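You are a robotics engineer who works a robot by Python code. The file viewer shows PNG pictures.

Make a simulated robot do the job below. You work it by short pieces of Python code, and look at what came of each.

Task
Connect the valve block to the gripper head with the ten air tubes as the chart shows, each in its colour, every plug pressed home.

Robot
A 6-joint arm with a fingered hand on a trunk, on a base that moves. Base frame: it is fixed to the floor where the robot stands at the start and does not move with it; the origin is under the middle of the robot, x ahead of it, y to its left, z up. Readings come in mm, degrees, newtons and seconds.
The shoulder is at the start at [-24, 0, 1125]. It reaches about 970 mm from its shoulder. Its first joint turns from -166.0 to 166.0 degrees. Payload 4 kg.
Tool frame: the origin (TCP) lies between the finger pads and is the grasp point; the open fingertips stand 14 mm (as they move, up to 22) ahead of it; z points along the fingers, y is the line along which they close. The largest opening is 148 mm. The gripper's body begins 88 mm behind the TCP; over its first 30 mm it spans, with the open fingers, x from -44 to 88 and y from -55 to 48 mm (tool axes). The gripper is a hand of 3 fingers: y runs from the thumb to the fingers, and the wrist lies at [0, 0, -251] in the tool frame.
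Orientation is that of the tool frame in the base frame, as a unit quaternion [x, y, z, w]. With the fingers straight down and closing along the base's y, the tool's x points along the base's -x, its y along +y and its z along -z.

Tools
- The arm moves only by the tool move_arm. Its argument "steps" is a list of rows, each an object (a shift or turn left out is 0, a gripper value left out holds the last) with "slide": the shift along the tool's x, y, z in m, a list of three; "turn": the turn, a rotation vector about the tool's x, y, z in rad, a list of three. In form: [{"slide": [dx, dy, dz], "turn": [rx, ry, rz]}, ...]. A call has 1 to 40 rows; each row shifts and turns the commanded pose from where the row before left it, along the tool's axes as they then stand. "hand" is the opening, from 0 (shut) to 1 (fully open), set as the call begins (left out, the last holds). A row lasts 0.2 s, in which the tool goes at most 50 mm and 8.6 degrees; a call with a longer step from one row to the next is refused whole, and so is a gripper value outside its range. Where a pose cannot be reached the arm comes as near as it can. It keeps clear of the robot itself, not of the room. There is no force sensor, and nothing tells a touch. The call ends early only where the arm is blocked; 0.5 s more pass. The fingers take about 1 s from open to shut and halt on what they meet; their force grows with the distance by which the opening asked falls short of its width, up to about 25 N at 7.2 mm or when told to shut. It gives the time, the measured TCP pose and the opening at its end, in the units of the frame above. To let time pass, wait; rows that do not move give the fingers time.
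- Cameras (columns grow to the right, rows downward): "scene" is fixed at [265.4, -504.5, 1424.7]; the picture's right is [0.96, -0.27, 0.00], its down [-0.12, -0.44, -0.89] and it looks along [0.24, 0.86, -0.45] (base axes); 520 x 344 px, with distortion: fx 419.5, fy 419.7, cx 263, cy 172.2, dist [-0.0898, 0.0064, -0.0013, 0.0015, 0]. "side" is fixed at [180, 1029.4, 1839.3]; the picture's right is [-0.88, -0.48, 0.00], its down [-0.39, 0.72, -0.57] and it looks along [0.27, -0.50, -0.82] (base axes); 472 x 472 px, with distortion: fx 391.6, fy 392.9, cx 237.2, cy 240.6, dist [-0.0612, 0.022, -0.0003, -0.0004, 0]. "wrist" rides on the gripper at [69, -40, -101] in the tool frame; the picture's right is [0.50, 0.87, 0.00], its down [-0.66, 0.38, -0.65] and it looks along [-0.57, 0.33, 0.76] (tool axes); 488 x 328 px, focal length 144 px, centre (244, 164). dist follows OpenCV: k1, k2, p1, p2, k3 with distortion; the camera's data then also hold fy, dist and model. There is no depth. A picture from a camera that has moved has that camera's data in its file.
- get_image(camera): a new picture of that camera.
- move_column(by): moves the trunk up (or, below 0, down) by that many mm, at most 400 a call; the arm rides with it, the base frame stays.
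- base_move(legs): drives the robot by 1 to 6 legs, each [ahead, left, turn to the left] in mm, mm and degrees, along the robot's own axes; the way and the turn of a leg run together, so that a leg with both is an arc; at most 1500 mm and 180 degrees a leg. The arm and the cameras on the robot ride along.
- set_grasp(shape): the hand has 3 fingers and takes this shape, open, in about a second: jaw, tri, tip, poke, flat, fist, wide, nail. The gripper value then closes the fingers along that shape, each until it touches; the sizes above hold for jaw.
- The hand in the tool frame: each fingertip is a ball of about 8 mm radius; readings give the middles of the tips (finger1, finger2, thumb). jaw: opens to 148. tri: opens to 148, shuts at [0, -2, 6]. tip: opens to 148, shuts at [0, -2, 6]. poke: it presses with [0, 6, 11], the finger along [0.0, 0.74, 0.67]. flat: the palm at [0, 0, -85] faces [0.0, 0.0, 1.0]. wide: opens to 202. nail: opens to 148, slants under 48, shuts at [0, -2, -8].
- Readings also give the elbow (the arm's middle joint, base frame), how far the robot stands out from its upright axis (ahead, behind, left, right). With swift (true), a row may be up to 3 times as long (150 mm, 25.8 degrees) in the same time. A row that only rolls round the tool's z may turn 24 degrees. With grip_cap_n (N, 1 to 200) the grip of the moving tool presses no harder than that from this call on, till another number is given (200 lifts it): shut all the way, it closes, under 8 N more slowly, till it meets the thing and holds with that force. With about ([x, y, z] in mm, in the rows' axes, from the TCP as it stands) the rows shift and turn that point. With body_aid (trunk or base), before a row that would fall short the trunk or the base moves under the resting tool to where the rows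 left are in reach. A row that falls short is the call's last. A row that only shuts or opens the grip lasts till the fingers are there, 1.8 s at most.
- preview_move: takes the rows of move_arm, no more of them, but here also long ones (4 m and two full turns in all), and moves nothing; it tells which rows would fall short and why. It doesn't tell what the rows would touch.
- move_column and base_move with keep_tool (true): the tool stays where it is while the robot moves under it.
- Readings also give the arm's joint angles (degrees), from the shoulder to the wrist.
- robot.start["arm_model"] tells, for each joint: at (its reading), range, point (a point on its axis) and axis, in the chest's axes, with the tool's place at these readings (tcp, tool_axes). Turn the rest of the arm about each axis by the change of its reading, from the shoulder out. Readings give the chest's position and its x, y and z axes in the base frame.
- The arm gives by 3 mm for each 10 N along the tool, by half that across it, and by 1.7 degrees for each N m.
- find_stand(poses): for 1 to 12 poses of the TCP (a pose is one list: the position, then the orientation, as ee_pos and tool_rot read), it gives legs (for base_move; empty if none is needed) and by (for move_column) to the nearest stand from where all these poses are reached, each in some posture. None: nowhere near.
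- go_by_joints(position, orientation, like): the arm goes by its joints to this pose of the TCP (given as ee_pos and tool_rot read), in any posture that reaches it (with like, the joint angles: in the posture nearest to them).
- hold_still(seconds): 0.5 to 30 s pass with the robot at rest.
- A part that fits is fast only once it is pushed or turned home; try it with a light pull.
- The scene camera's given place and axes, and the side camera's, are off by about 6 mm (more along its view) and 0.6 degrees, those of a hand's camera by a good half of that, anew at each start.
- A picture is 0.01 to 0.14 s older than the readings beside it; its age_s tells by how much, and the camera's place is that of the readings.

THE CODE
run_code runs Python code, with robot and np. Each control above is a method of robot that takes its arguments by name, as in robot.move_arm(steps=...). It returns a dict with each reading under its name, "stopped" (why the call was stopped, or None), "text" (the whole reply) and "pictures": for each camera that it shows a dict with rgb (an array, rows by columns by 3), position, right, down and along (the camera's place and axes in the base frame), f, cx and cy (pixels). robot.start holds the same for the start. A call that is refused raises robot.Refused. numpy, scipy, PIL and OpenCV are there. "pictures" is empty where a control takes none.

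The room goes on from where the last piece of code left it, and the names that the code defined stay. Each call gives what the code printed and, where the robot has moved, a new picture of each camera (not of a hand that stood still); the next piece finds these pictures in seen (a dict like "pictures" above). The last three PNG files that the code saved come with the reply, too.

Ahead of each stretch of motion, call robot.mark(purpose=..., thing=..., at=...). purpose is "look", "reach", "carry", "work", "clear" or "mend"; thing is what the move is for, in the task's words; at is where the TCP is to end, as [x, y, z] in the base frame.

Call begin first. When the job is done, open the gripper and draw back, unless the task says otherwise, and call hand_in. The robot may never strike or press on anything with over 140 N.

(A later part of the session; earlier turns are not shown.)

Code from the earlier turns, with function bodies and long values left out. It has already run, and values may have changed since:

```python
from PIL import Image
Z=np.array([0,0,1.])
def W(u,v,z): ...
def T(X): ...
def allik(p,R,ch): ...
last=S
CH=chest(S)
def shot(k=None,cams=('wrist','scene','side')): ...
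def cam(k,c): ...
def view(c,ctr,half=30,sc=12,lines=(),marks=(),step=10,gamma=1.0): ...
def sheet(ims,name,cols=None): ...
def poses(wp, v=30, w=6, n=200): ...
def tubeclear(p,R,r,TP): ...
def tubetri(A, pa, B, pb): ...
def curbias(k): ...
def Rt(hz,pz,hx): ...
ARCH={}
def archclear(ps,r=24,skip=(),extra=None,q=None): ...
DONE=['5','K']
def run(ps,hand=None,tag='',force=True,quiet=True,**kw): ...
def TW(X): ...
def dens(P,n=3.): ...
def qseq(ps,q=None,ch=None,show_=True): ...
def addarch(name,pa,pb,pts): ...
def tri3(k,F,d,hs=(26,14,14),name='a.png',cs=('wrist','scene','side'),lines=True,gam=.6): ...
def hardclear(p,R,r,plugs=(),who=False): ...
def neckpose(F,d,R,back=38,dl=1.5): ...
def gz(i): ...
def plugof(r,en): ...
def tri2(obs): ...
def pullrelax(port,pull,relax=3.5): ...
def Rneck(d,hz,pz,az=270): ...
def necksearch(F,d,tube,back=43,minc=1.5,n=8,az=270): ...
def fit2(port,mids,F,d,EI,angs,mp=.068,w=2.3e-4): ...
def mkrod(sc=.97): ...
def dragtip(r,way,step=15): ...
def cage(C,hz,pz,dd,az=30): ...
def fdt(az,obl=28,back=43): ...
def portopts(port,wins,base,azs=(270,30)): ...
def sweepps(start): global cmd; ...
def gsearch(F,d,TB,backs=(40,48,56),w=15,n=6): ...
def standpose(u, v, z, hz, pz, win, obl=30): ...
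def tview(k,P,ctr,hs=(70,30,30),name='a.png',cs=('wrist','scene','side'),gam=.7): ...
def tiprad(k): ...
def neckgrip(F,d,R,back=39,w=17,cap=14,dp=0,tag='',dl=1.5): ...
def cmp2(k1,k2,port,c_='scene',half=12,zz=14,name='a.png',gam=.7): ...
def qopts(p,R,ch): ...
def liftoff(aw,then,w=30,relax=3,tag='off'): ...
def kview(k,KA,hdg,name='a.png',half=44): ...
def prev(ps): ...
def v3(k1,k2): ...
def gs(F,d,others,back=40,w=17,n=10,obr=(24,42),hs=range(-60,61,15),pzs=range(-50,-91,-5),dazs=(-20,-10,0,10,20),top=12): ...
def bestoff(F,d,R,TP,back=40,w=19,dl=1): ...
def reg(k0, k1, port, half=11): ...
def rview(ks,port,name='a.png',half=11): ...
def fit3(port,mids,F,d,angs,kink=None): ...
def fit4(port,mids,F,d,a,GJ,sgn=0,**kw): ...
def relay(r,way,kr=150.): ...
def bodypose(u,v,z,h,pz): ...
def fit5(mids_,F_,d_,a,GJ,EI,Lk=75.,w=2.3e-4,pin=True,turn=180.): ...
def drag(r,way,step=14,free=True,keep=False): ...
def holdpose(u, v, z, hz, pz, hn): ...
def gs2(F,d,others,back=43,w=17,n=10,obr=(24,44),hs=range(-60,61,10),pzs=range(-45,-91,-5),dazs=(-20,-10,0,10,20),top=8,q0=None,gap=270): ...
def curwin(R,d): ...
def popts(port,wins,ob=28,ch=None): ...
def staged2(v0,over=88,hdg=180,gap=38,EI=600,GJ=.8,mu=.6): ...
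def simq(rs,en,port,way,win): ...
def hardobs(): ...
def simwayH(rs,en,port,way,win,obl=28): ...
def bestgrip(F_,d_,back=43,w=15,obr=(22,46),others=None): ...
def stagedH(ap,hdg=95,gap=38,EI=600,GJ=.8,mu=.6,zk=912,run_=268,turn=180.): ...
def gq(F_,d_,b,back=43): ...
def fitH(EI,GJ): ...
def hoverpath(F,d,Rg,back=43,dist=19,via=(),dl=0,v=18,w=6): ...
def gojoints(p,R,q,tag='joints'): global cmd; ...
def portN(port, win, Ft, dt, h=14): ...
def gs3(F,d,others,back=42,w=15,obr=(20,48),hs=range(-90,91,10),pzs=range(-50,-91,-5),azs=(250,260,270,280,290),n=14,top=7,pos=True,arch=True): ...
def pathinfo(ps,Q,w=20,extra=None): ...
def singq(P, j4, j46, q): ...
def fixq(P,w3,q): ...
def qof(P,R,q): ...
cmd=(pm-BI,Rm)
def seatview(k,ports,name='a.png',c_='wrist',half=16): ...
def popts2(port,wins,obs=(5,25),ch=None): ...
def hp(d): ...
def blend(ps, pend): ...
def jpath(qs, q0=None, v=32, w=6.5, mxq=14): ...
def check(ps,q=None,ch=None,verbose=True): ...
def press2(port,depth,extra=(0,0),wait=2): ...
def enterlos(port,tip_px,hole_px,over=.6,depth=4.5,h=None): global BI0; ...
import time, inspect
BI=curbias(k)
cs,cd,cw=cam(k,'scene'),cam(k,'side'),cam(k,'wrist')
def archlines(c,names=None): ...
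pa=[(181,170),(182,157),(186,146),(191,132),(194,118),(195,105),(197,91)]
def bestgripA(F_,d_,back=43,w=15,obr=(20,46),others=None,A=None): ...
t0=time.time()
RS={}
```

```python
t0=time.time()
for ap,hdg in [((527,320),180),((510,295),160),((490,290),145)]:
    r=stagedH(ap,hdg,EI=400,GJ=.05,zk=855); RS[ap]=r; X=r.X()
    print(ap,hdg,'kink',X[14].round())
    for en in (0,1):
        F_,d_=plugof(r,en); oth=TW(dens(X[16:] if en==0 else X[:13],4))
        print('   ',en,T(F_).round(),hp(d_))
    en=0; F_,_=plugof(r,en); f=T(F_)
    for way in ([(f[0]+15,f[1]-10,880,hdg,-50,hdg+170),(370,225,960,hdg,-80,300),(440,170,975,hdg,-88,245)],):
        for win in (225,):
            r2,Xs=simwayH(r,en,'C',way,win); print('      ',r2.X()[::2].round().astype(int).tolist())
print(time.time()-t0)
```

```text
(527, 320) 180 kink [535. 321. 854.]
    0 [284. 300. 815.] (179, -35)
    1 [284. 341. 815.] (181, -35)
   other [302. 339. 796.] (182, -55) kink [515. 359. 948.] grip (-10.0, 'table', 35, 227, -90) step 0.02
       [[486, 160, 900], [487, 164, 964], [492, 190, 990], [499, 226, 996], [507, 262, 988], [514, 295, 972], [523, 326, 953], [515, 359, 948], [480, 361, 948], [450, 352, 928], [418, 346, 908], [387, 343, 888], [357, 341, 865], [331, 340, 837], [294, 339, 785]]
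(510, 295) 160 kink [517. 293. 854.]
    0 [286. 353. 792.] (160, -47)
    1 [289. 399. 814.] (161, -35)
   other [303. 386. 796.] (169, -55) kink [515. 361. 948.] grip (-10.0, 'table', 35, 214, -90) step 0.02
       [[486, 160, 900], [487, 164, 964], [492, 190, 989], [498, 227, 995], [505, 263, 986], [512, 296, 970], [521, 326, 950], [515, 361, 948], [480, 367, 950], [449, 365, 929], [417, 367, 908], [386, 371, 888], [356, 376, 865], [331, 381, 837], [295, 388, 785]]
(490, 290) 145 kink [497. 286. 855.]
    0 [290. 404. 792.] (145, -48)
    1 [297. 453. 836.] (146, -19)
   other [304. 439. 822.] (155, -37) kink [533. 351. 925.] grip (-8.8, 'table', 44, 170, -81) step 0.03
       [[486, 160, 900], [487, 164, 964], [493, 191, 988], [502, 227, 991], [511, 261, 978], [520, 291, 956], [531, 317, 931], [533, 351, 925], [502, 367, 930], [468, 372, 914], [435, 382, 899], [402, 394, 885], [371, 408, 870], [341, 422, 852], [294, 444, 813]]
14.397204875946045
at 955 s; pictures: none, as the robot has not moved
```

```python
t0=time.time()
for ap in [(432,95),(440,90)]:
    r=RS[ap]
    for nm,way in [('low',[(470,350,925,80,-45,260),(410,280,960,85,-70,255),(400,190,965,90,-88,235),(450,160,960,90,-90,225)]),
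                   ('mid',[(480,340,940,80,-45,260),(430,280,1000,85,-70,255),(420,200,1000,90,-88,235),(455,160,975,90,-90,225)]),
                   ]:
        print(ap,nm); r2,Xs=simwayH(r,1,'C',way,220); F_,d_=plugof(r2,0); print('      ',bestgripA(F_,d_),r2.X()[::2].round().astype(int).tolist())
print(time.time()-t0)
```

```text
(432, 95) low
   other [469. 351. 856.] (78, -14) kink [323. 141. 895.] grip (-1.4, 'table', 42, 48, -48) step 0.09
       (np.float64(-2.0), 0.7, 'table', 99, 14, 44, 63, -56, 285) [[472, 365, 853], [459, 304, 869], [448, 270, 880], [430, 238, 890], [405, 211, 895], [375, 189, 896], [341, 172, 895], [323, 141, 895], [341, 125, 920], [361, 133, 951], [387, 140, 977], [420, 147, 993], [457, 154, 990], [482, 159, 964], [486, 160, 900]]
(432, 95) mid
   other [470. 351. 856.] (76, -14) kink [320. 144. 898.] grip (-1.5, 'table', 42, 46, -48) step 0.06
       (np.float64(-2.2), 0.6, 'table', 99, 17, 44, 61, -56, 285) [[474, 365, 853], [459, 304, 869], [446, 271, 880], [428, 239, 890], [402, 212, 896], [372, 191, 897], [338, 174, 896], [320, 144, 898], [337, 129, 923], [359, 137, 953], [386, 143, 978], [420, 150, 994], [457, 156, 990], [482, 159, 964], [486, 160, 900]]
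(440, 90) low
   other [457. 349. 857.] (85, -14) kink [329. 129. 892.] grip (-0.5, 'table', 44, 55, -51) step 0.09
       (np.float64(-1.7), 1.0, 'table', 99, 13, 43, 70, -56, 285) [[458, 362, 853], [452, 301, 869], [444, 266, 881], [429, 233, 890], [406, 203, 895], [377, 179, 895], [344, 160, 893], [329, 129, 892], [346, 114, 919], [365, 123, 950], [390, 132, 977], [422, 142, 993], [457, 152, 990], [482, 159, 964], [486, 160, 900]]
(440, 90) mid
   other [457. 349. 857.] (85, -14) kink [329. 129. 891.] grip (-1.2, 'table', 42, 55, -48) step 0.08
       (np.float64(-1.7), 1.0, 'table', 99, 12, 43, 70, -56, 285) [[458, 362, 853], [452, 301, 869], [445, 266, 881], [430, 232, 890], [407, 203, 895], [378, 179, 895], [345, 160, 892], [329, 129, 891], [346, 114, 918], [365, 123, 949], [390, 132, 976], [422, 142, 993], [457, 152, 990], [482, 159, 964], [486, 160, 900]]
12.163466930389404
at 955 s; pictures: none, as the robot has not moved
```

```python
hx=-8
way=[(672,425,1150,Rt(15,-80,-4)),(630,425,1180,Rt(20,-82,-5)),(530,385,1180,Rt(30,-87,-7)),(460,345,1160,Rt(0,-90,hx))]
ps=poses([(W(*w[:3])-BI,w[3]) for w in way],v=26,w=6)
Q=qseq(ps,show_=False); print(len(ps),Q[-1].round()); pathinfo(ps,Q,w=6); prev(ps)
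robot.mark(purpose='carry',thing='blue air tube (1-C)',at=W(422,84,923).round().tolist())
k=run(ps,tag='toStage'); time.sleep(1.5); shot(k); print(last['grip_width'])
cs,cd,cw=cam(k,'scene'),cam(k,'side'),cam(k,'wrist')
sheet([view(cs,(130,130),90,5,step=10),view(cd,(300,290),60,7,step=10),view(cw,(220,130),60,7,step=10)],'a.png',2)
```

```text
14 [-41.  -1. 104.  -5.  71. 141.]
rows 14 hard [228, 250, 269, 283, 293, 291, 282, 274, 267, 260, 250, 237, 229, 226]
tubes [137, 147, 153, 154, 155, 152, 144, 130, 119, 110, 104, 100, 99, 99]
tcp [[680, 407, 1110], [670, 425, 1154], [631, 425, 1180], [584, 412, 1180], [540, 390, 1180], [497, 368, 1174], [465, 348, 1162]]
preview: every row is in reach | fingertips at the last pose, as now bent (base frame): [[244.0, 526.0, 1167.0], [225.0, 519.0, 1167.0], [229.0, 538.0, 1168.0]]
t=958.0 stop: None TCP(uvz) [ 460.88  345.79 1161.2 ] err(uvz) [10.08 -1.77 -3.47] rot [-0.07 -0.22  0.02] w 3.7 [[10.3, 5.2, -7.4], [-9.0, 6.0, -6.1], [0.0, -9.7, -8.2]] q [-40.   1. 103.  -5.  70. 140.]
3.7
at 960 s; pictures: scene, wrist, side, a.png
```

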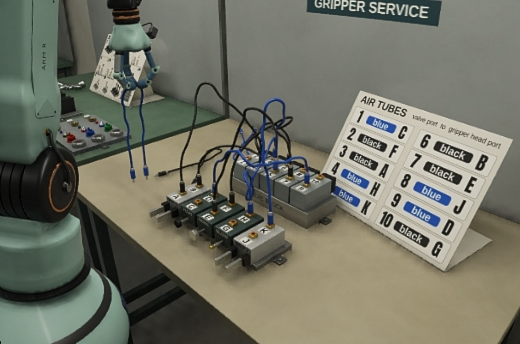

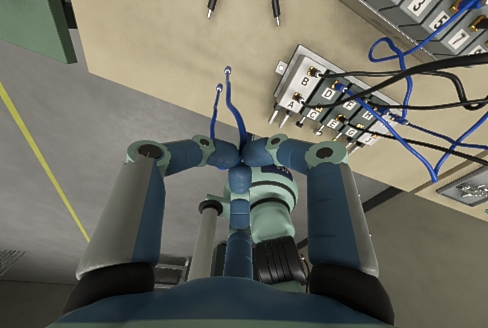

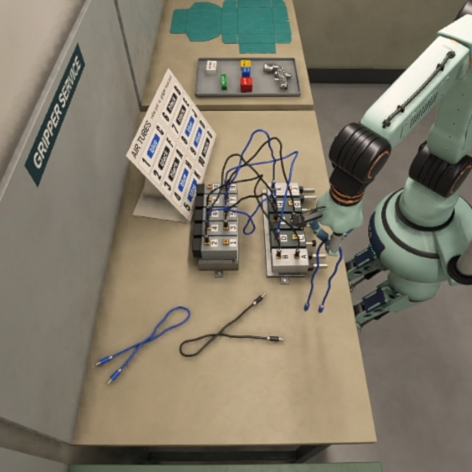

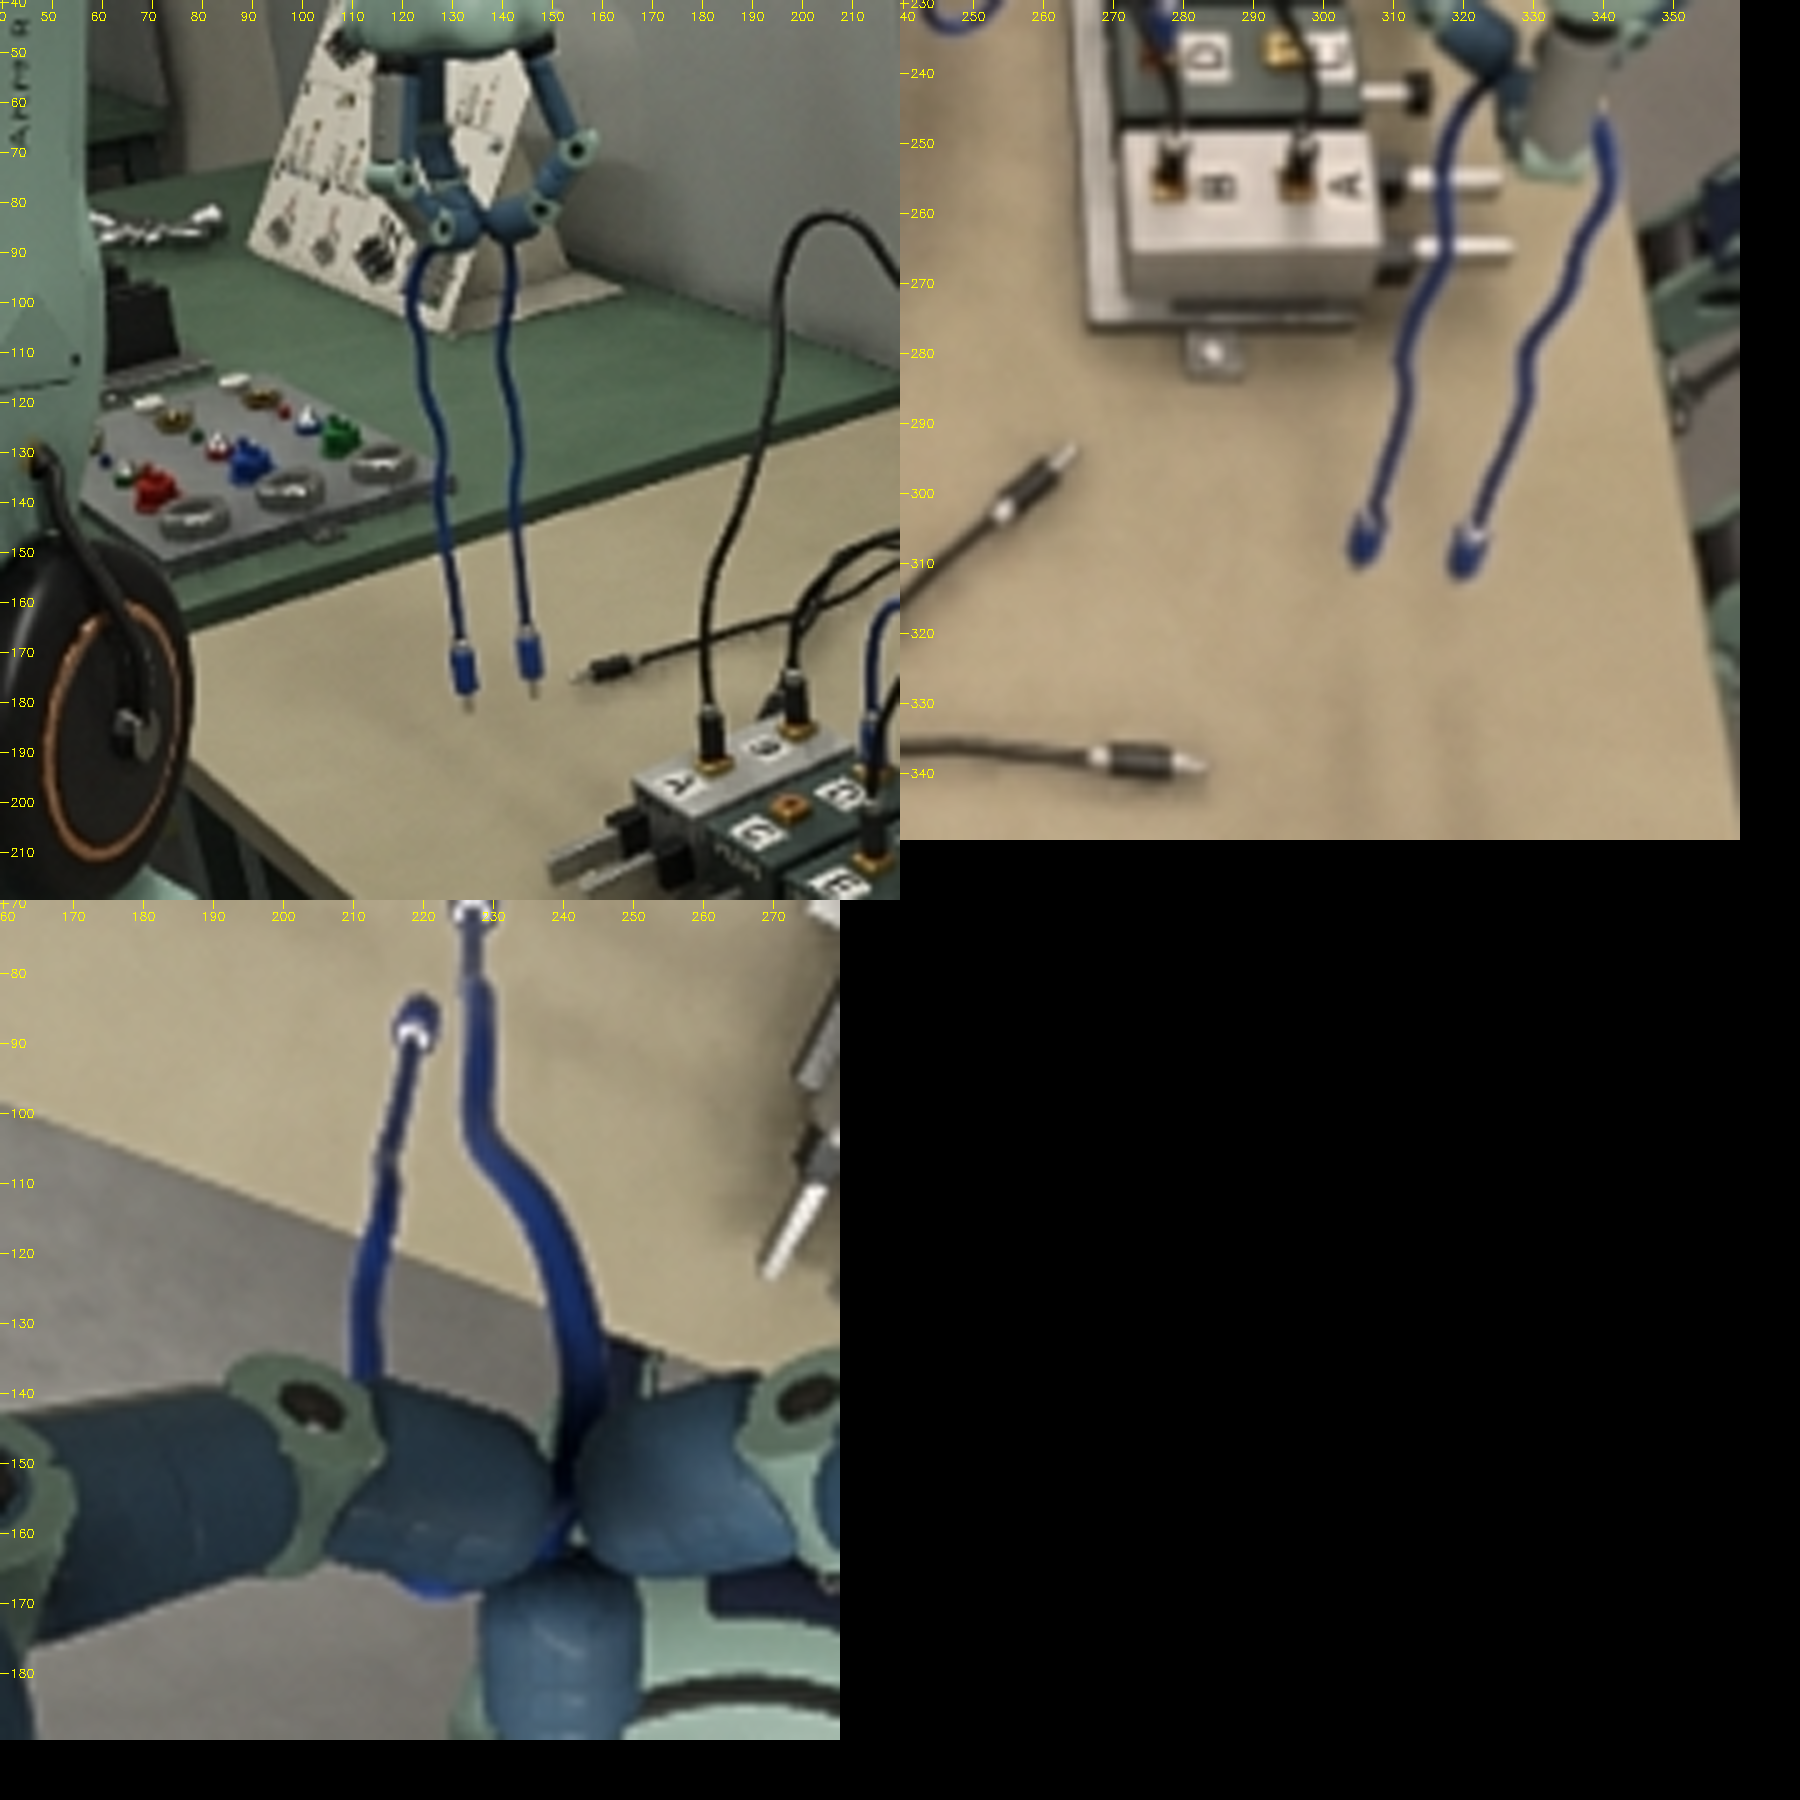

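```python
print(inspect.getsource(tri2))
for a,b in [((132.7,178.3),(319.5,311.0)),((146,175),(305.3,310.0)),((131.7,167.8),(321.3,305.5)),((145,165.5),(307,303.7))]:
    X=tri2(cs,a,cd,b) 
    print(X)
tubetri(cs,[(123,110),(127,128),(127.5,140),(129,155)],cd,[(340,247),(340.5,257),(336,266),(333,274),(329,280),(328.5,288),(324,297),(322,304)]);
tubetri(cs,[(140,110),(142.5,128),(142,140),(143.5,155)],cd,[(324,240),(318,248),(317,258),(317,268),(313,275),(311.5,281),(311.5,287),(308,298),(307,303)]);
```

```text
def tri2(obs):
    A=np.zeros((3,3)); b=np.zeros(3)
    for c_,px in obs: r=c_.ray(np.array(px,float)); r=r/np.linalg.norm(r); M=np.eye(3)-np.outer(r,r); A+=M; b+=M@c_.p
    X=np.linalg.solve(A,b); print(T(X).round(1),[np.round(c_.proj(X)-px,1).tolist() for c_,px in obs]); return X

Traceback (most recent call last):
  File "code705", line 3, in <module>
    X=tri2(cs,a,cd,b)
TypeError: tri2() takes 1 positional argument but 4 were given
at 960 s; pictures: none, as the robot has not moved
```

```python
for a,b in [((132.7,178.3),(319.5,311.0)),((146,175),(305.3,310.0)),((131.7,167.8),(321.3,305.5)),((145,165.5),(307,303.7))]:
    X=tri2([(cs,a),(cd,b)])
tubetri(cs,[(123,110),(127,128),(127.5,140),(129,155)],cd,[(340,247),(340.5,257),(336,266),(333,274),(329,280),(328.5,288),(324,297),(322,304)]);
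tubetri(cs,[(140,110),(142.5,128),(142,140),(143.5,155)],cd,[(324,240),(318,248),(317,258),(317,268),(313,275),(311.5,281),(311.5,287),(308,298),(307,303)]);
```

```text
[439.8 391.5 904.2] [[0.2, -0.0], [0.2, 0.1]]
[477.1 386.9 902.3] [[-0.1, 0.0], [-0.1, -0.0]]
[441.  390.5 935.8] [[0.1, -0.0], [0.1, 0.0]]
[476.6 383.4 932.7] [[-0.0, 0.0], [-0.0, -0.0]]
(123, 110) [ 425.  355. 1109.] 0.1
(127, 128) [ 412.  322. 1075.] 0.0
(127.5, 140) [ 438.  385. 1018.] 0.0
(129, 155) [ 395.  297. 1018.] 0.1
(140, 110) [ 485.  385. 1088.] 0.0
(142.5, 128) [ 482.  378. 1041.] 0.1
(142, 140) [ 482.  390. 1004.] 0.0
(143.5, 155) [481. 392. 960.] 0.0
at 960 s; pictures: none, as the robot has not moved
```

```python
BI=curbias(k)
way=[(462,328,1135,-90),(460,308,1118,-90),(452,262,1103,-88),(443,200,1060,-84),(433,148,1010,-79)]
ps=poses([(W(*w[:3])-BI,Rt(262,w[3],hx)) for w in way],v=20,w=6)
Q=qseq(ps,show_=False); print(len(ps),Q[-1].round()); pathinfo(ps,Q,w=6); prev(ps)
k=run(ps,tag='stage1'); time.sleep(.7); shot(k); print(last['grip_width'])
cs,cd,cw=cam(k,'scene'),cam(k,'side'),cam(k,'wrist')
sheet([view(cs,(155,185),60,7,step=10),view(cd,(305,275),60,7,step=10),view(cw,(220,130),80,5,step=10)],'a.png',2)
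```

```text
15 [-19.  -3. 135. -17.  48. 129.]
rows 15 hard [218, 199, 181, 166, 155, 146, 135, 125, 115, 104, 97, 91, 87, 78, 74]
tubes [93, 80, 69, 61, 58, 58, 49, 37, 27, 22, 20, 20, 20, 20, 20]
tcp [[462, 341, 1152], [461, 316, 1124], [455, 281, 1109], [450, 247, 1095], [445, 216, 1073], [441, 186, 1048], [435, 159, 1022], [433, 148, 1010]]
preview: every row is in reach | fingertips at the last pose, as now bent (base frame): [[315.0, 340.0, 1018.0], [296.0, 333.0, 1018.0], [300.0, 352.0, 1016.0]]
t=963.0 stop: None TCP(uvz) [ 431.91  147.85 1009.9 ] err(uvz) [ 9.06 -1.42 -4.29] rot [ 0.09  0.17 -0.14] w 3.4 [[10.3, 5.2, -7.4], [-9.0, 6.0, -6.1], [0.0, -9.7, -8.2]] q [-19.  -2. 134. -17.  47. 129.]
3.4
at 963 s; pictures: scene, wrist, side, a.png
```

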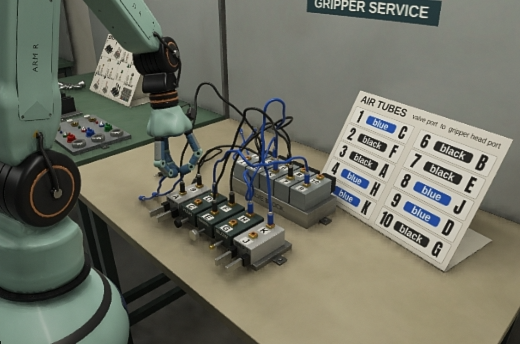

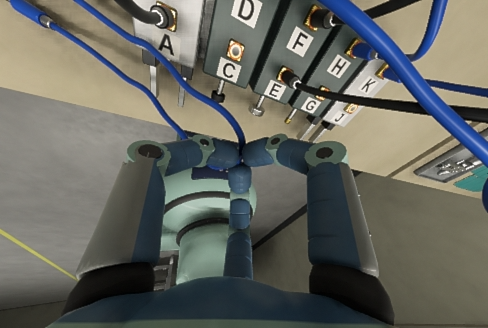

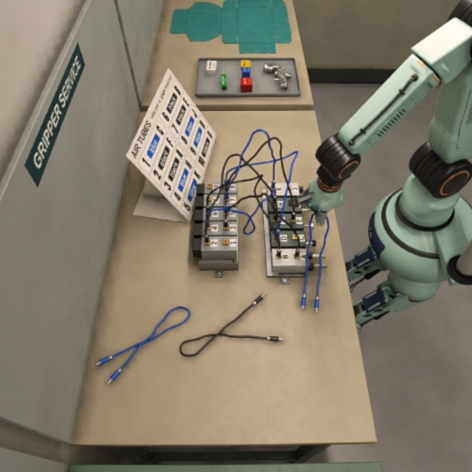

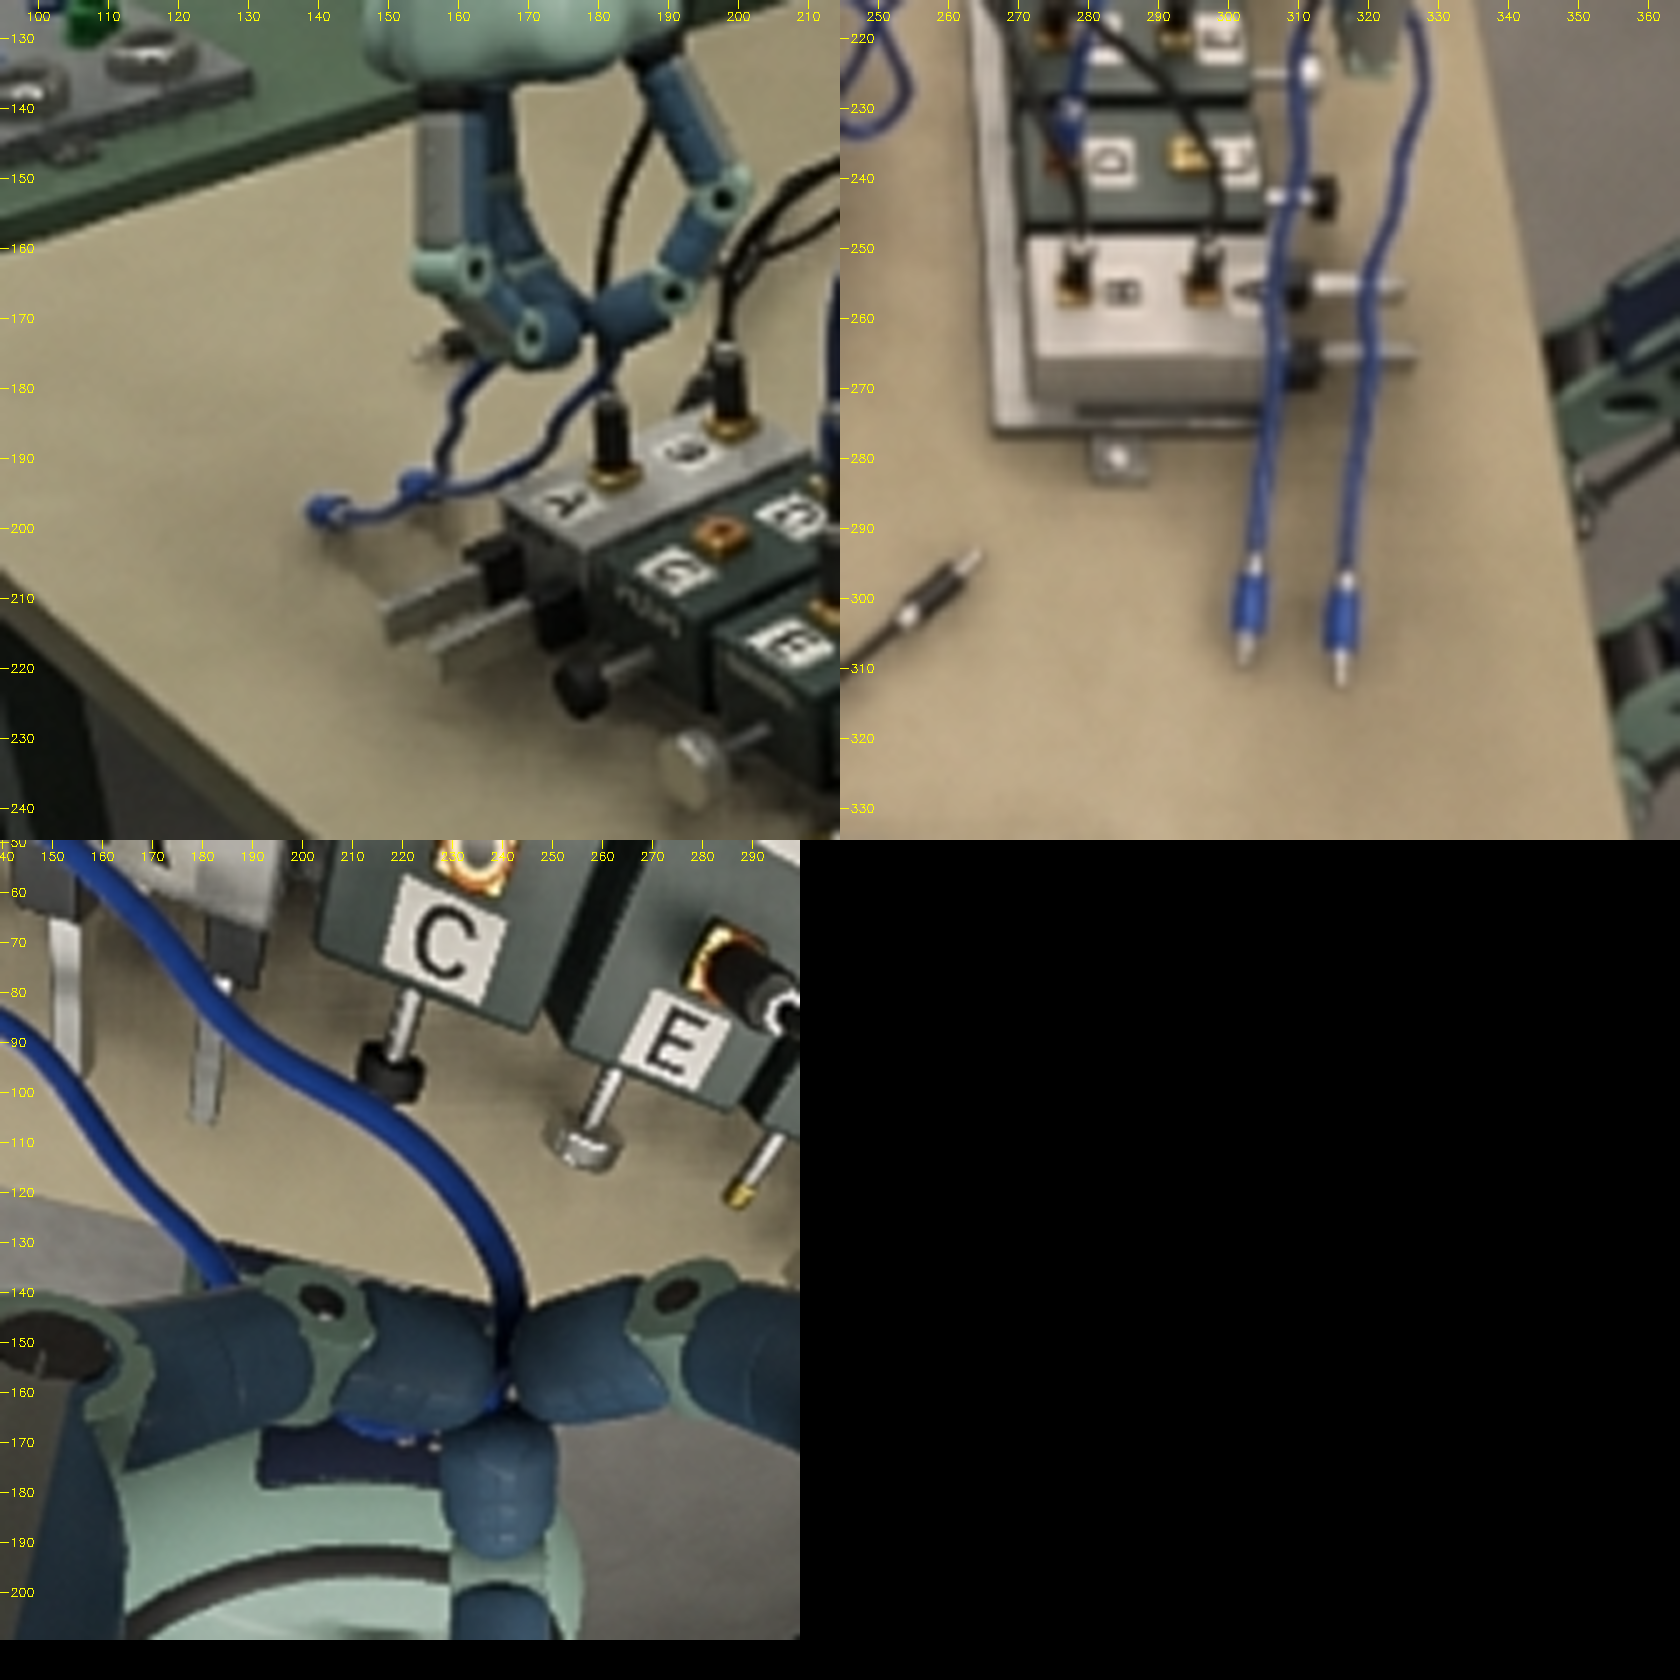

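```python
inn=[(310.5,222),(310,235),(308,247),(306,257),(306.5,266),(305.5,278),(304,292)]
out=[(327.5,225),(325,236),(322,247),(320,256),(320.5,265),(318.5,278),(317,294)]
tubetri(cw,[(235,124),(215,103),(190,87),(170,64),(150,47),(125,30),(100,13)],cd,inn); print()
tubetri(cw,[(180,133),(160,108),(142,87),(115,70),(90,52),(65,33)],cd,out)
print(T(cd.hit(np.array([302.2,309.]),853)) if hasattr(cd,'hit') else [m for m in dir(cd) if not m.startswith('_')])
Image.fromarray(cw.rgb[0:170,0:280]).resize((1400,850),Image.LANCZOS).save('a.png')
```

```text
(235, 124) [443. 153. 980.] 2.6
(215, 103) [448. 173. 962.] 0.1
(190, 87) [452. 196. 955.] 0.1
(170, 64) [456. 217. 927.] 0.1
(150, 47) [460. 237. 911.] 0.0
(125, 30) [459. 265. 885.] 0.1
(100, 13) [463. 287. 876.] 0.1

(180, 133) [412. 198. 969.] 0.0
(160, 108) [419. 221. 945.] 0.1
(142, 87) [421. 244. 916.] 0.1
(115, 70) [425. 272. 903.] 0.1
(90, 52) [429. 296. 890.] 0.1
(65, 33) [433. 323. 871.] 0.0
['R', 'adj', 'copy', 'cx', 'cy', 'd', 'fx', 'fy', 'onz', 'p', 'proj', 'ray', 'rgb']
at 963 s; pictures: a.png
```

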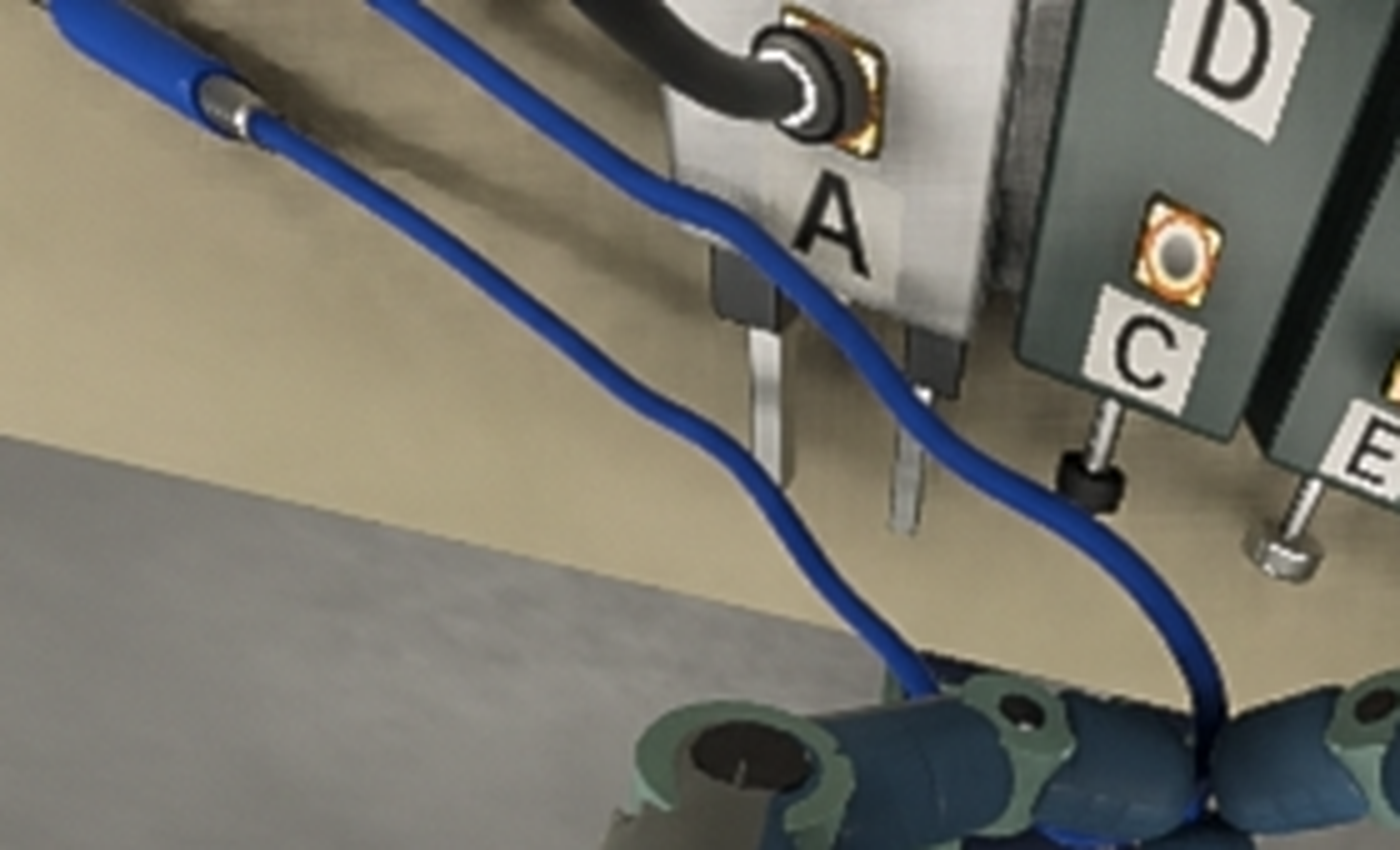

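```python
way=[(441,138,1000,-78),(443,112,966,-76),(440,88,926,-76)]
for hx_ in (-8,-16,0):
    ps=poses([(W(*w[:3])-BI,Rt(268,w[3],hx_)) for w in way],v=14,w=5)
    Q=qseq(ps,show_=False); print(hx_,len(ps),Q[-1].round()); pathinfo(ps,Q,w=6)
    p_,R_=ps[-1]; print({n:int(tubeclear(p_+BI,R_,12,v)) for n,v in ARCH.items()})
```

```text
-8 10 [-10.   8. 141. -31.  30. 136.]
rows 10 hard [68, 56, 45, 35, 26, 20, 15, 13, 7, 4]
tubes [18, 18, 19, 16, 11, 8, 8, 6, -1, -4]
tcp [[437, 144, 1007], [442, 128, 988], [443, 113, 968], [442, 100, 946], [440, 89, 929]]
{'5K': 102, '4H': 53, '2F': 32, '7E': 13, '9D': -4, '6B': 35, '3A': 50}
-16 10 [-10.   8. 141. -31.  30. 144.]
rows 10 hard [71, 63, 50, 39, 30, 22, 18, 13, 6, 4]
tubes [21, 26, 27, 22, 16, 13, 14, 2, -5, -8]
tcp [[435, 147, 1009], [442, 132, 993], [443, 116, 971], [442, 101, 948], [440, 90, 929]]
{'5K': 100, '4H': 42, '2F': 20, '7E': 20, '9D': -8, '6B': 38, '3A': 62}
0 10 [-10.   8. 141. -31.  30. 128.]
rows 10 hard [71, 62, 50, 38, 28, 20, 13, 10, 7, 5]
tubes [17, 12, 10, 11, 10, 4, 2, 4, 6, 3]
tcp [[435, 146, 1009], [442, 132, 993], [443, 116, 971], [442, 101, 948], [440, 90, 929]]
{'5K': 104, '4H': 54, '2F': 43, '7E': 7, '9D': 3, '6B': 34, '3A': 39}
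at 963 s; pictures: none, as the robot has not moved
```

```python
way=[(441,138,1000,-78,-7),(443,112,966,-76,-5),(438,88,928,-76,-2)]
ps=poses([(W(*w[:3])-BI,Rt(268,w[3],w[4])) for w in way],v=14,w=5)
k=run(ps,tag='stage2'); time.sleep(.5); shot(k); print(last['grip_width'])
cs,cd,cw=cam(k,'scene'),cam(k,'side'),cam(k,'wrist')
sheet([view(cs,(175,205),55,8,step=10),view(cd,(305,260),55,8,step=10)],'a.png',2)
```

```text
t=965.2 stop: None TCP(uvz) [439.07  88.67 927.9 ] err(uvz) [11.22 -0.59 -4.29] rot [ 0.12 -0.18 -0.02] w 3.2 [[10.3, 5.2, -7.4], [-9.0, 6.0, -6.1], [0.0, -9.7, -8.2]] q [-10.   9. 140. -31.  30. 130.]
3.2
at 965 s; pictures: scene, wrist, side, a.png
```

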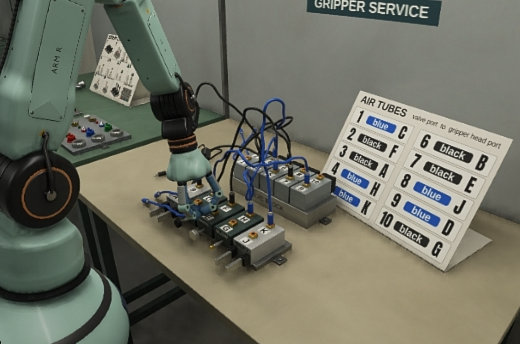

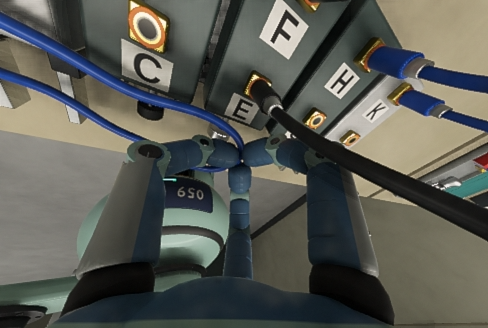

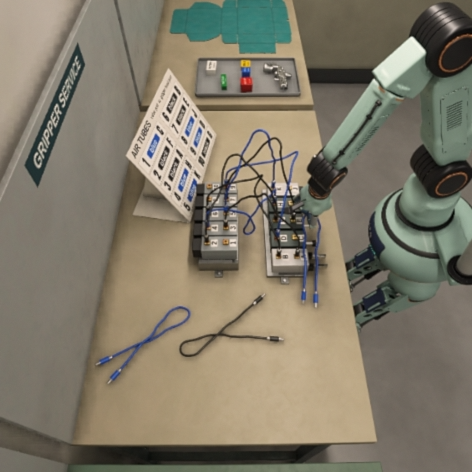

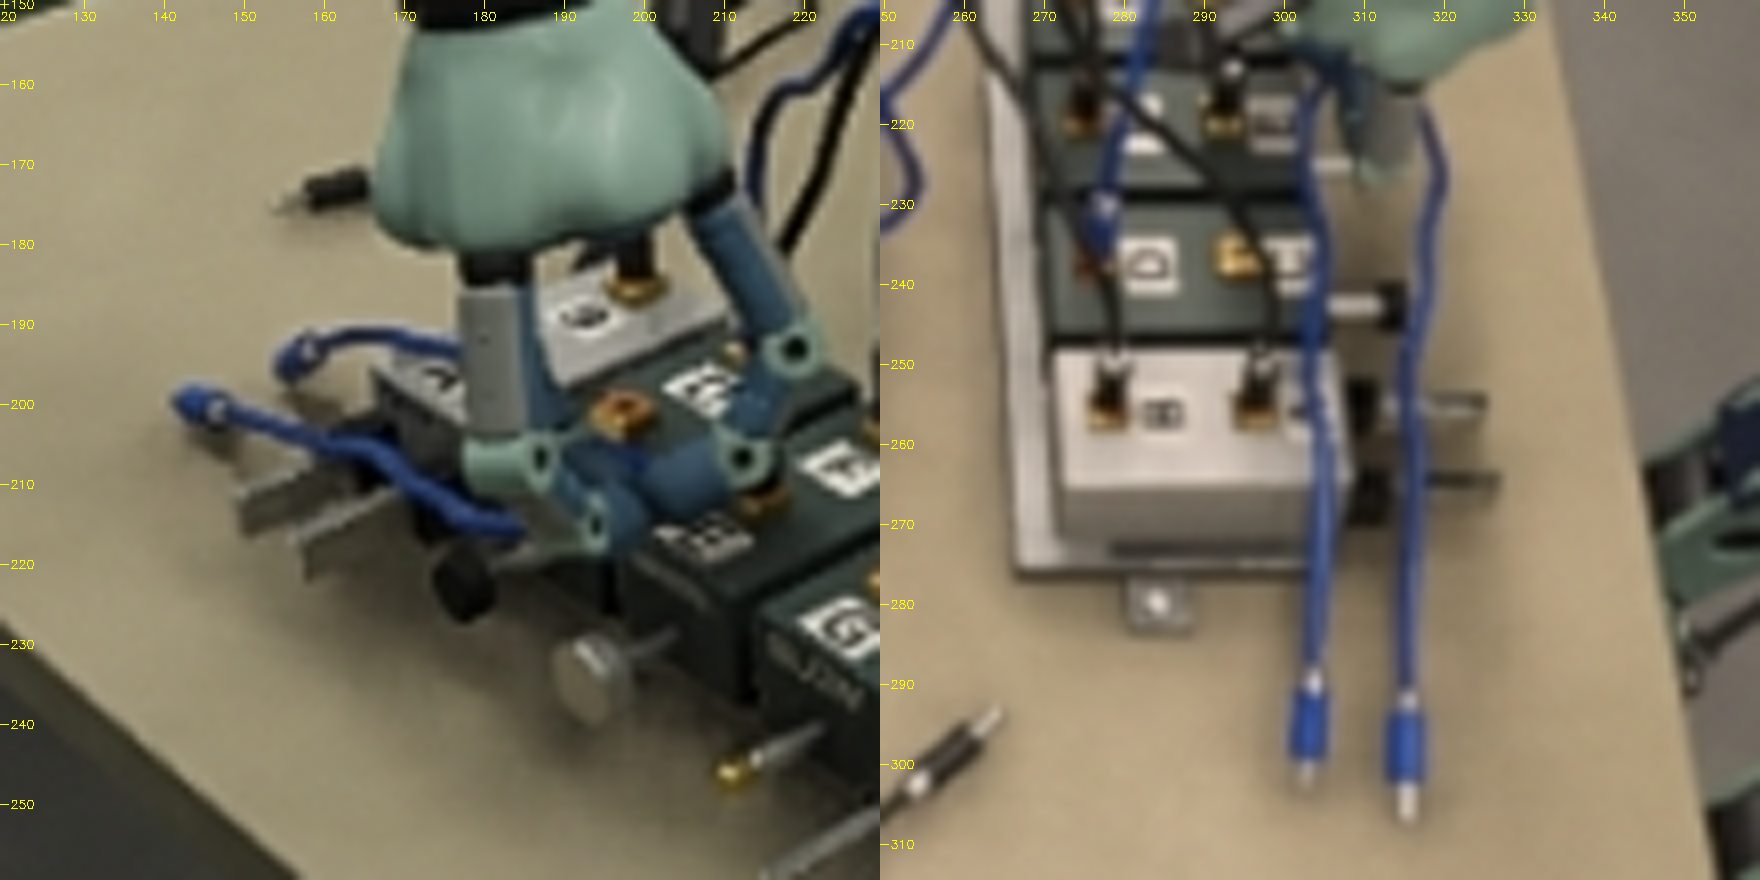

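```python
Pl=[]
for f_,b_ in [(((155.7,195.3),(303,299.2)),((158.3,193),(303.7,289.7))),(((143,199.8),(315.3,302)),((147,201),(315.5,292)))]:
    F_=tri2([(cs,f_[0]),(cd,f_[1])]); B_=tri2([(cs,b_[0]),(cd,b_[1])]); d_=(F_-B_)/np.linalg.norm(F_-B_); Pl.append((F_,d_)); print(hp(d_),np.linalg.norm(F_-B_))
for i in (0,1):
    F_,d_=Pl[i]; Fo,do=Pl[1-i]; oth=Fo-np.arange(-14,100,3)[:,None]*do
    print(bestgripA(F_,d_,others=oth))
```

```text
[471.6 336.1 861. ] [[0.1, -0.0], [0.1, 0.0]]
[469.5 315.3 877.5] [[0.2, -0.0], [0.2, 0.1]]
(84, -38) 26.520219756513434
[437.1 343.9 858. ] [[0.3, -0.1], [0.3, 0.1]]
[434.8 317.3 866.4] [[0.3, -0.1], [0.3, 0.1]]
(85, -18) 27.917292755359597
(9.0, 15.6, 'head', 9.1, 10, 35, 69, -72, 270)
(np.float64(-5.0), -2.2, 'head', 1.2, 1, 44, 100, -60, 285)
at 965 s; pictures: none, as the robot has not moved
```

```python
F,d=Pl[0]; Rg=Rneck(d,69,-72,270); g=neckpose(F,d,Rg,back=42.5,dl=0); print(T(g[0]).round(),allik(g[0],g[1],CH)[0].round())
p,R=cmd
robot.mark(purpose='clear',thing='blue air tube (1-C)',at=W(440,340,1000).round().tolist())
k=run([(p-Z*1.5,R)]*3,hand=20/148,tag='release')
way=[(432,92,965,Rt(268,-77,-2)),(412,150,1005,Rt(268,-80,-3)),(410,260,1005,Rt(268,-88,-5)),(440,345,990,Rt(69,-84,-6))]
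ps=poses([(W(*w[:3])-BI,w[3]) for w in way],v=28,w=6)
Q=qseq(ps,show_=False); print(len(ps),Q[-1].round()); pathinfo(ps,Q,w=20); print(archclear([(ps[-1][0]+BI,ps[-1][1])],82))
k=run(ps,tag='toplug'); time.sleep(.3); shot(k)
cs,cd,cw=cam(k,'scene'),cam(k,'side'),cam(k,'wrist')
sheet([view(cs,(175,205),55,8,step=10),view(cd,(305,260),55,8,step=10)],'a.png',2)
```

```text
[468. 301. 893.] [-23.  18. 136.  59.  12.  55.]
t=966.2 stop: None TCP(uvz) [437.43  88.21 926.  ] err(uvz) [ 9.58 -1.05 -4.69] rot [-0.11 -0.12  0.  ] w 20.1 [[16.4, 8.6, -7.7], [-15.0, 8.8, -8.5], [0.1, -17.7, -8.2]] q [-10.  10. 139. -31.  30. 130.]
14 [-39.   6. 127.  -3.  35. 137.]
rows 14 hard [16, 30, 45, 62, 79, 81, 75, 69, 71, 78, 84, 93, 99, 102]
tubes [11, 19, 28, 34, 32, 30, 36, 46, 44, 49, 56, 66, 75, 78]
tcp [[437, 88, 939], [424, 106, 984], [412, 150, 1005], [411, 202, 1005], [410, 253, 1005], [419, 303, 1000], [437, 340, 991]]
[56]
t=969.8 stop: None TCP(uvz) [437.47 346.77 991.6 ] err(uvz) [ 7.62  0.51 -2.59] rot [ 0.05  0.24 -0.17] w 20.3 [[16.4, 8.6, -7.7], [-15.0, 8.8, -8.5], [0.1, -17.7, -8.2]] q [-38.   8. 126.  -3.  35. 136.]
at 970 s; pictures: scene, wrist, side, a.png
```

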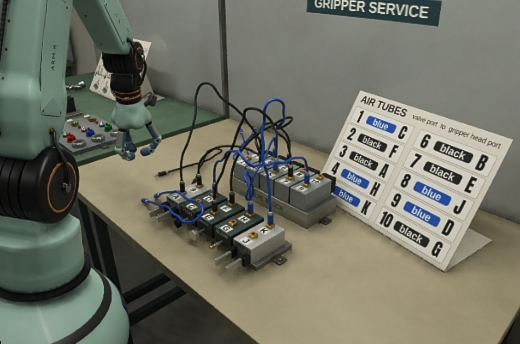

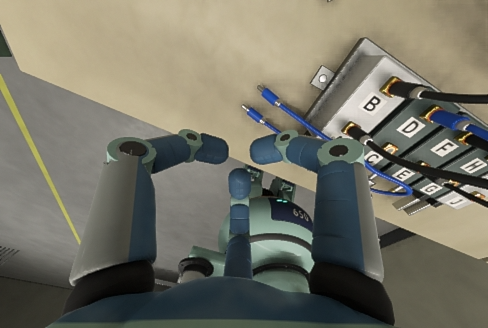

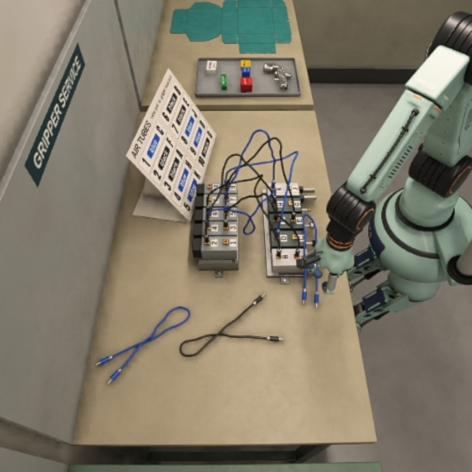

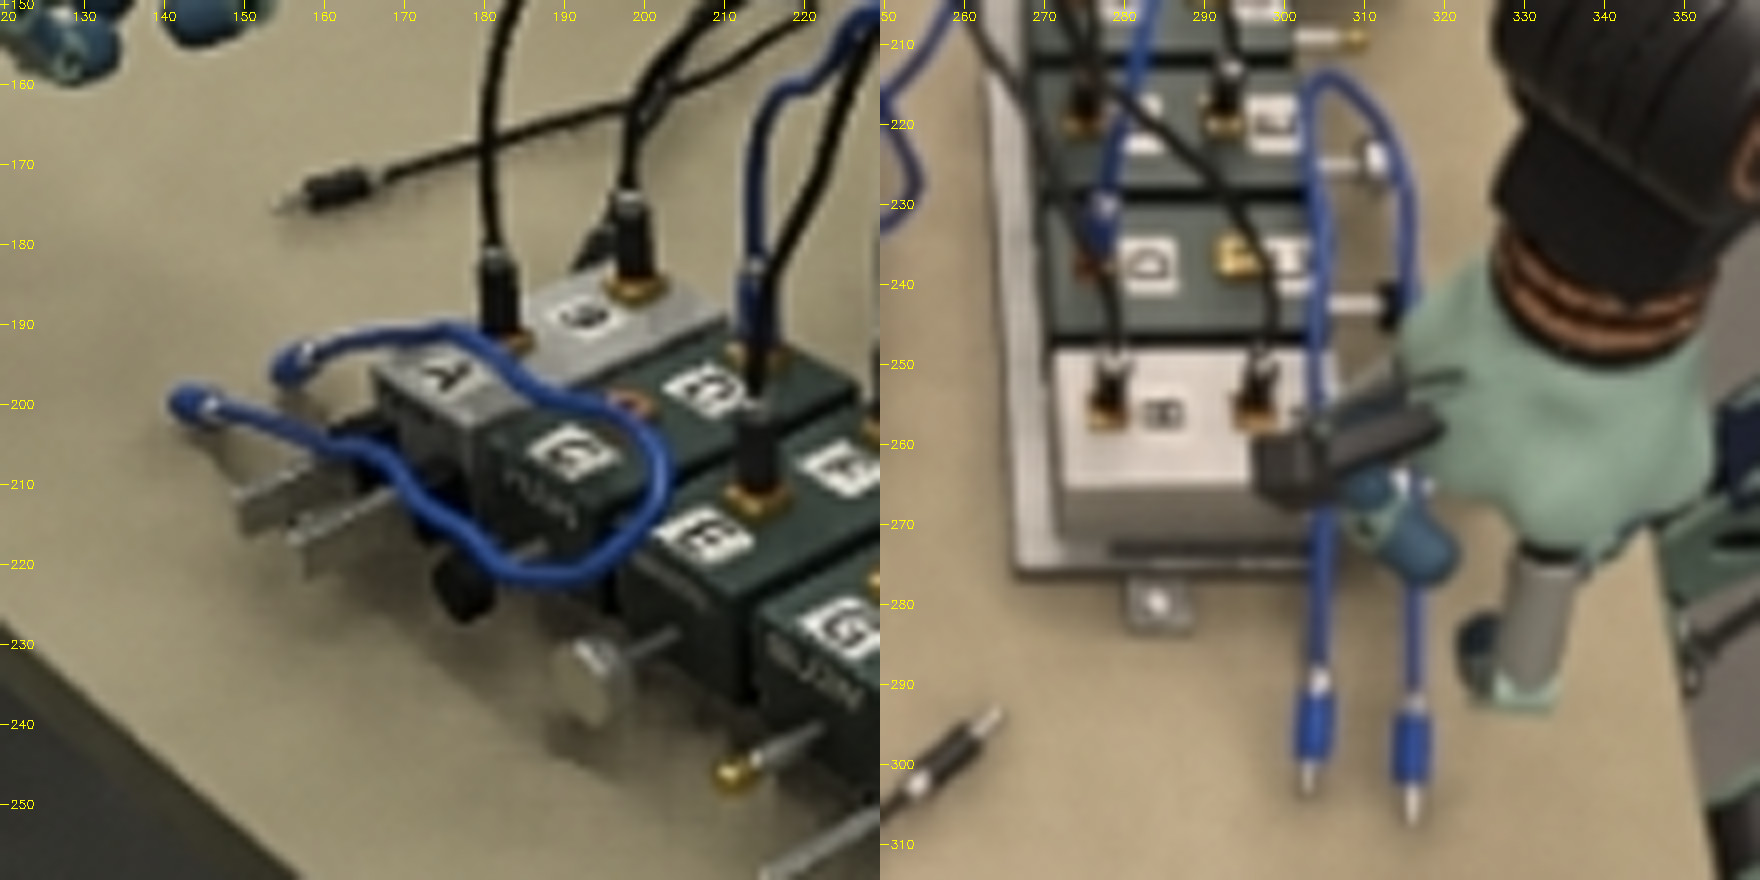

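```python
tri3(k,F,d)
```

```text
wrist {'tip': (258.5, 86.3), 'front': (264.9, 91.7), 'rear': (276.7, 101.6), 'end': (280.3, 104.6)}
scene {'tip': (154.4, 196.5), 'front': (155.8, 195.3), 'rear': (158.3, 193.2), 'end': (159.0, 192.5)}
side {'tip': (302.7, 304.2), 'front': (303.1, 299.2), 'rear': (303.8, 290.6), 'end': (304.1, 288.1)}
at 970 s; pictures: a.png
```

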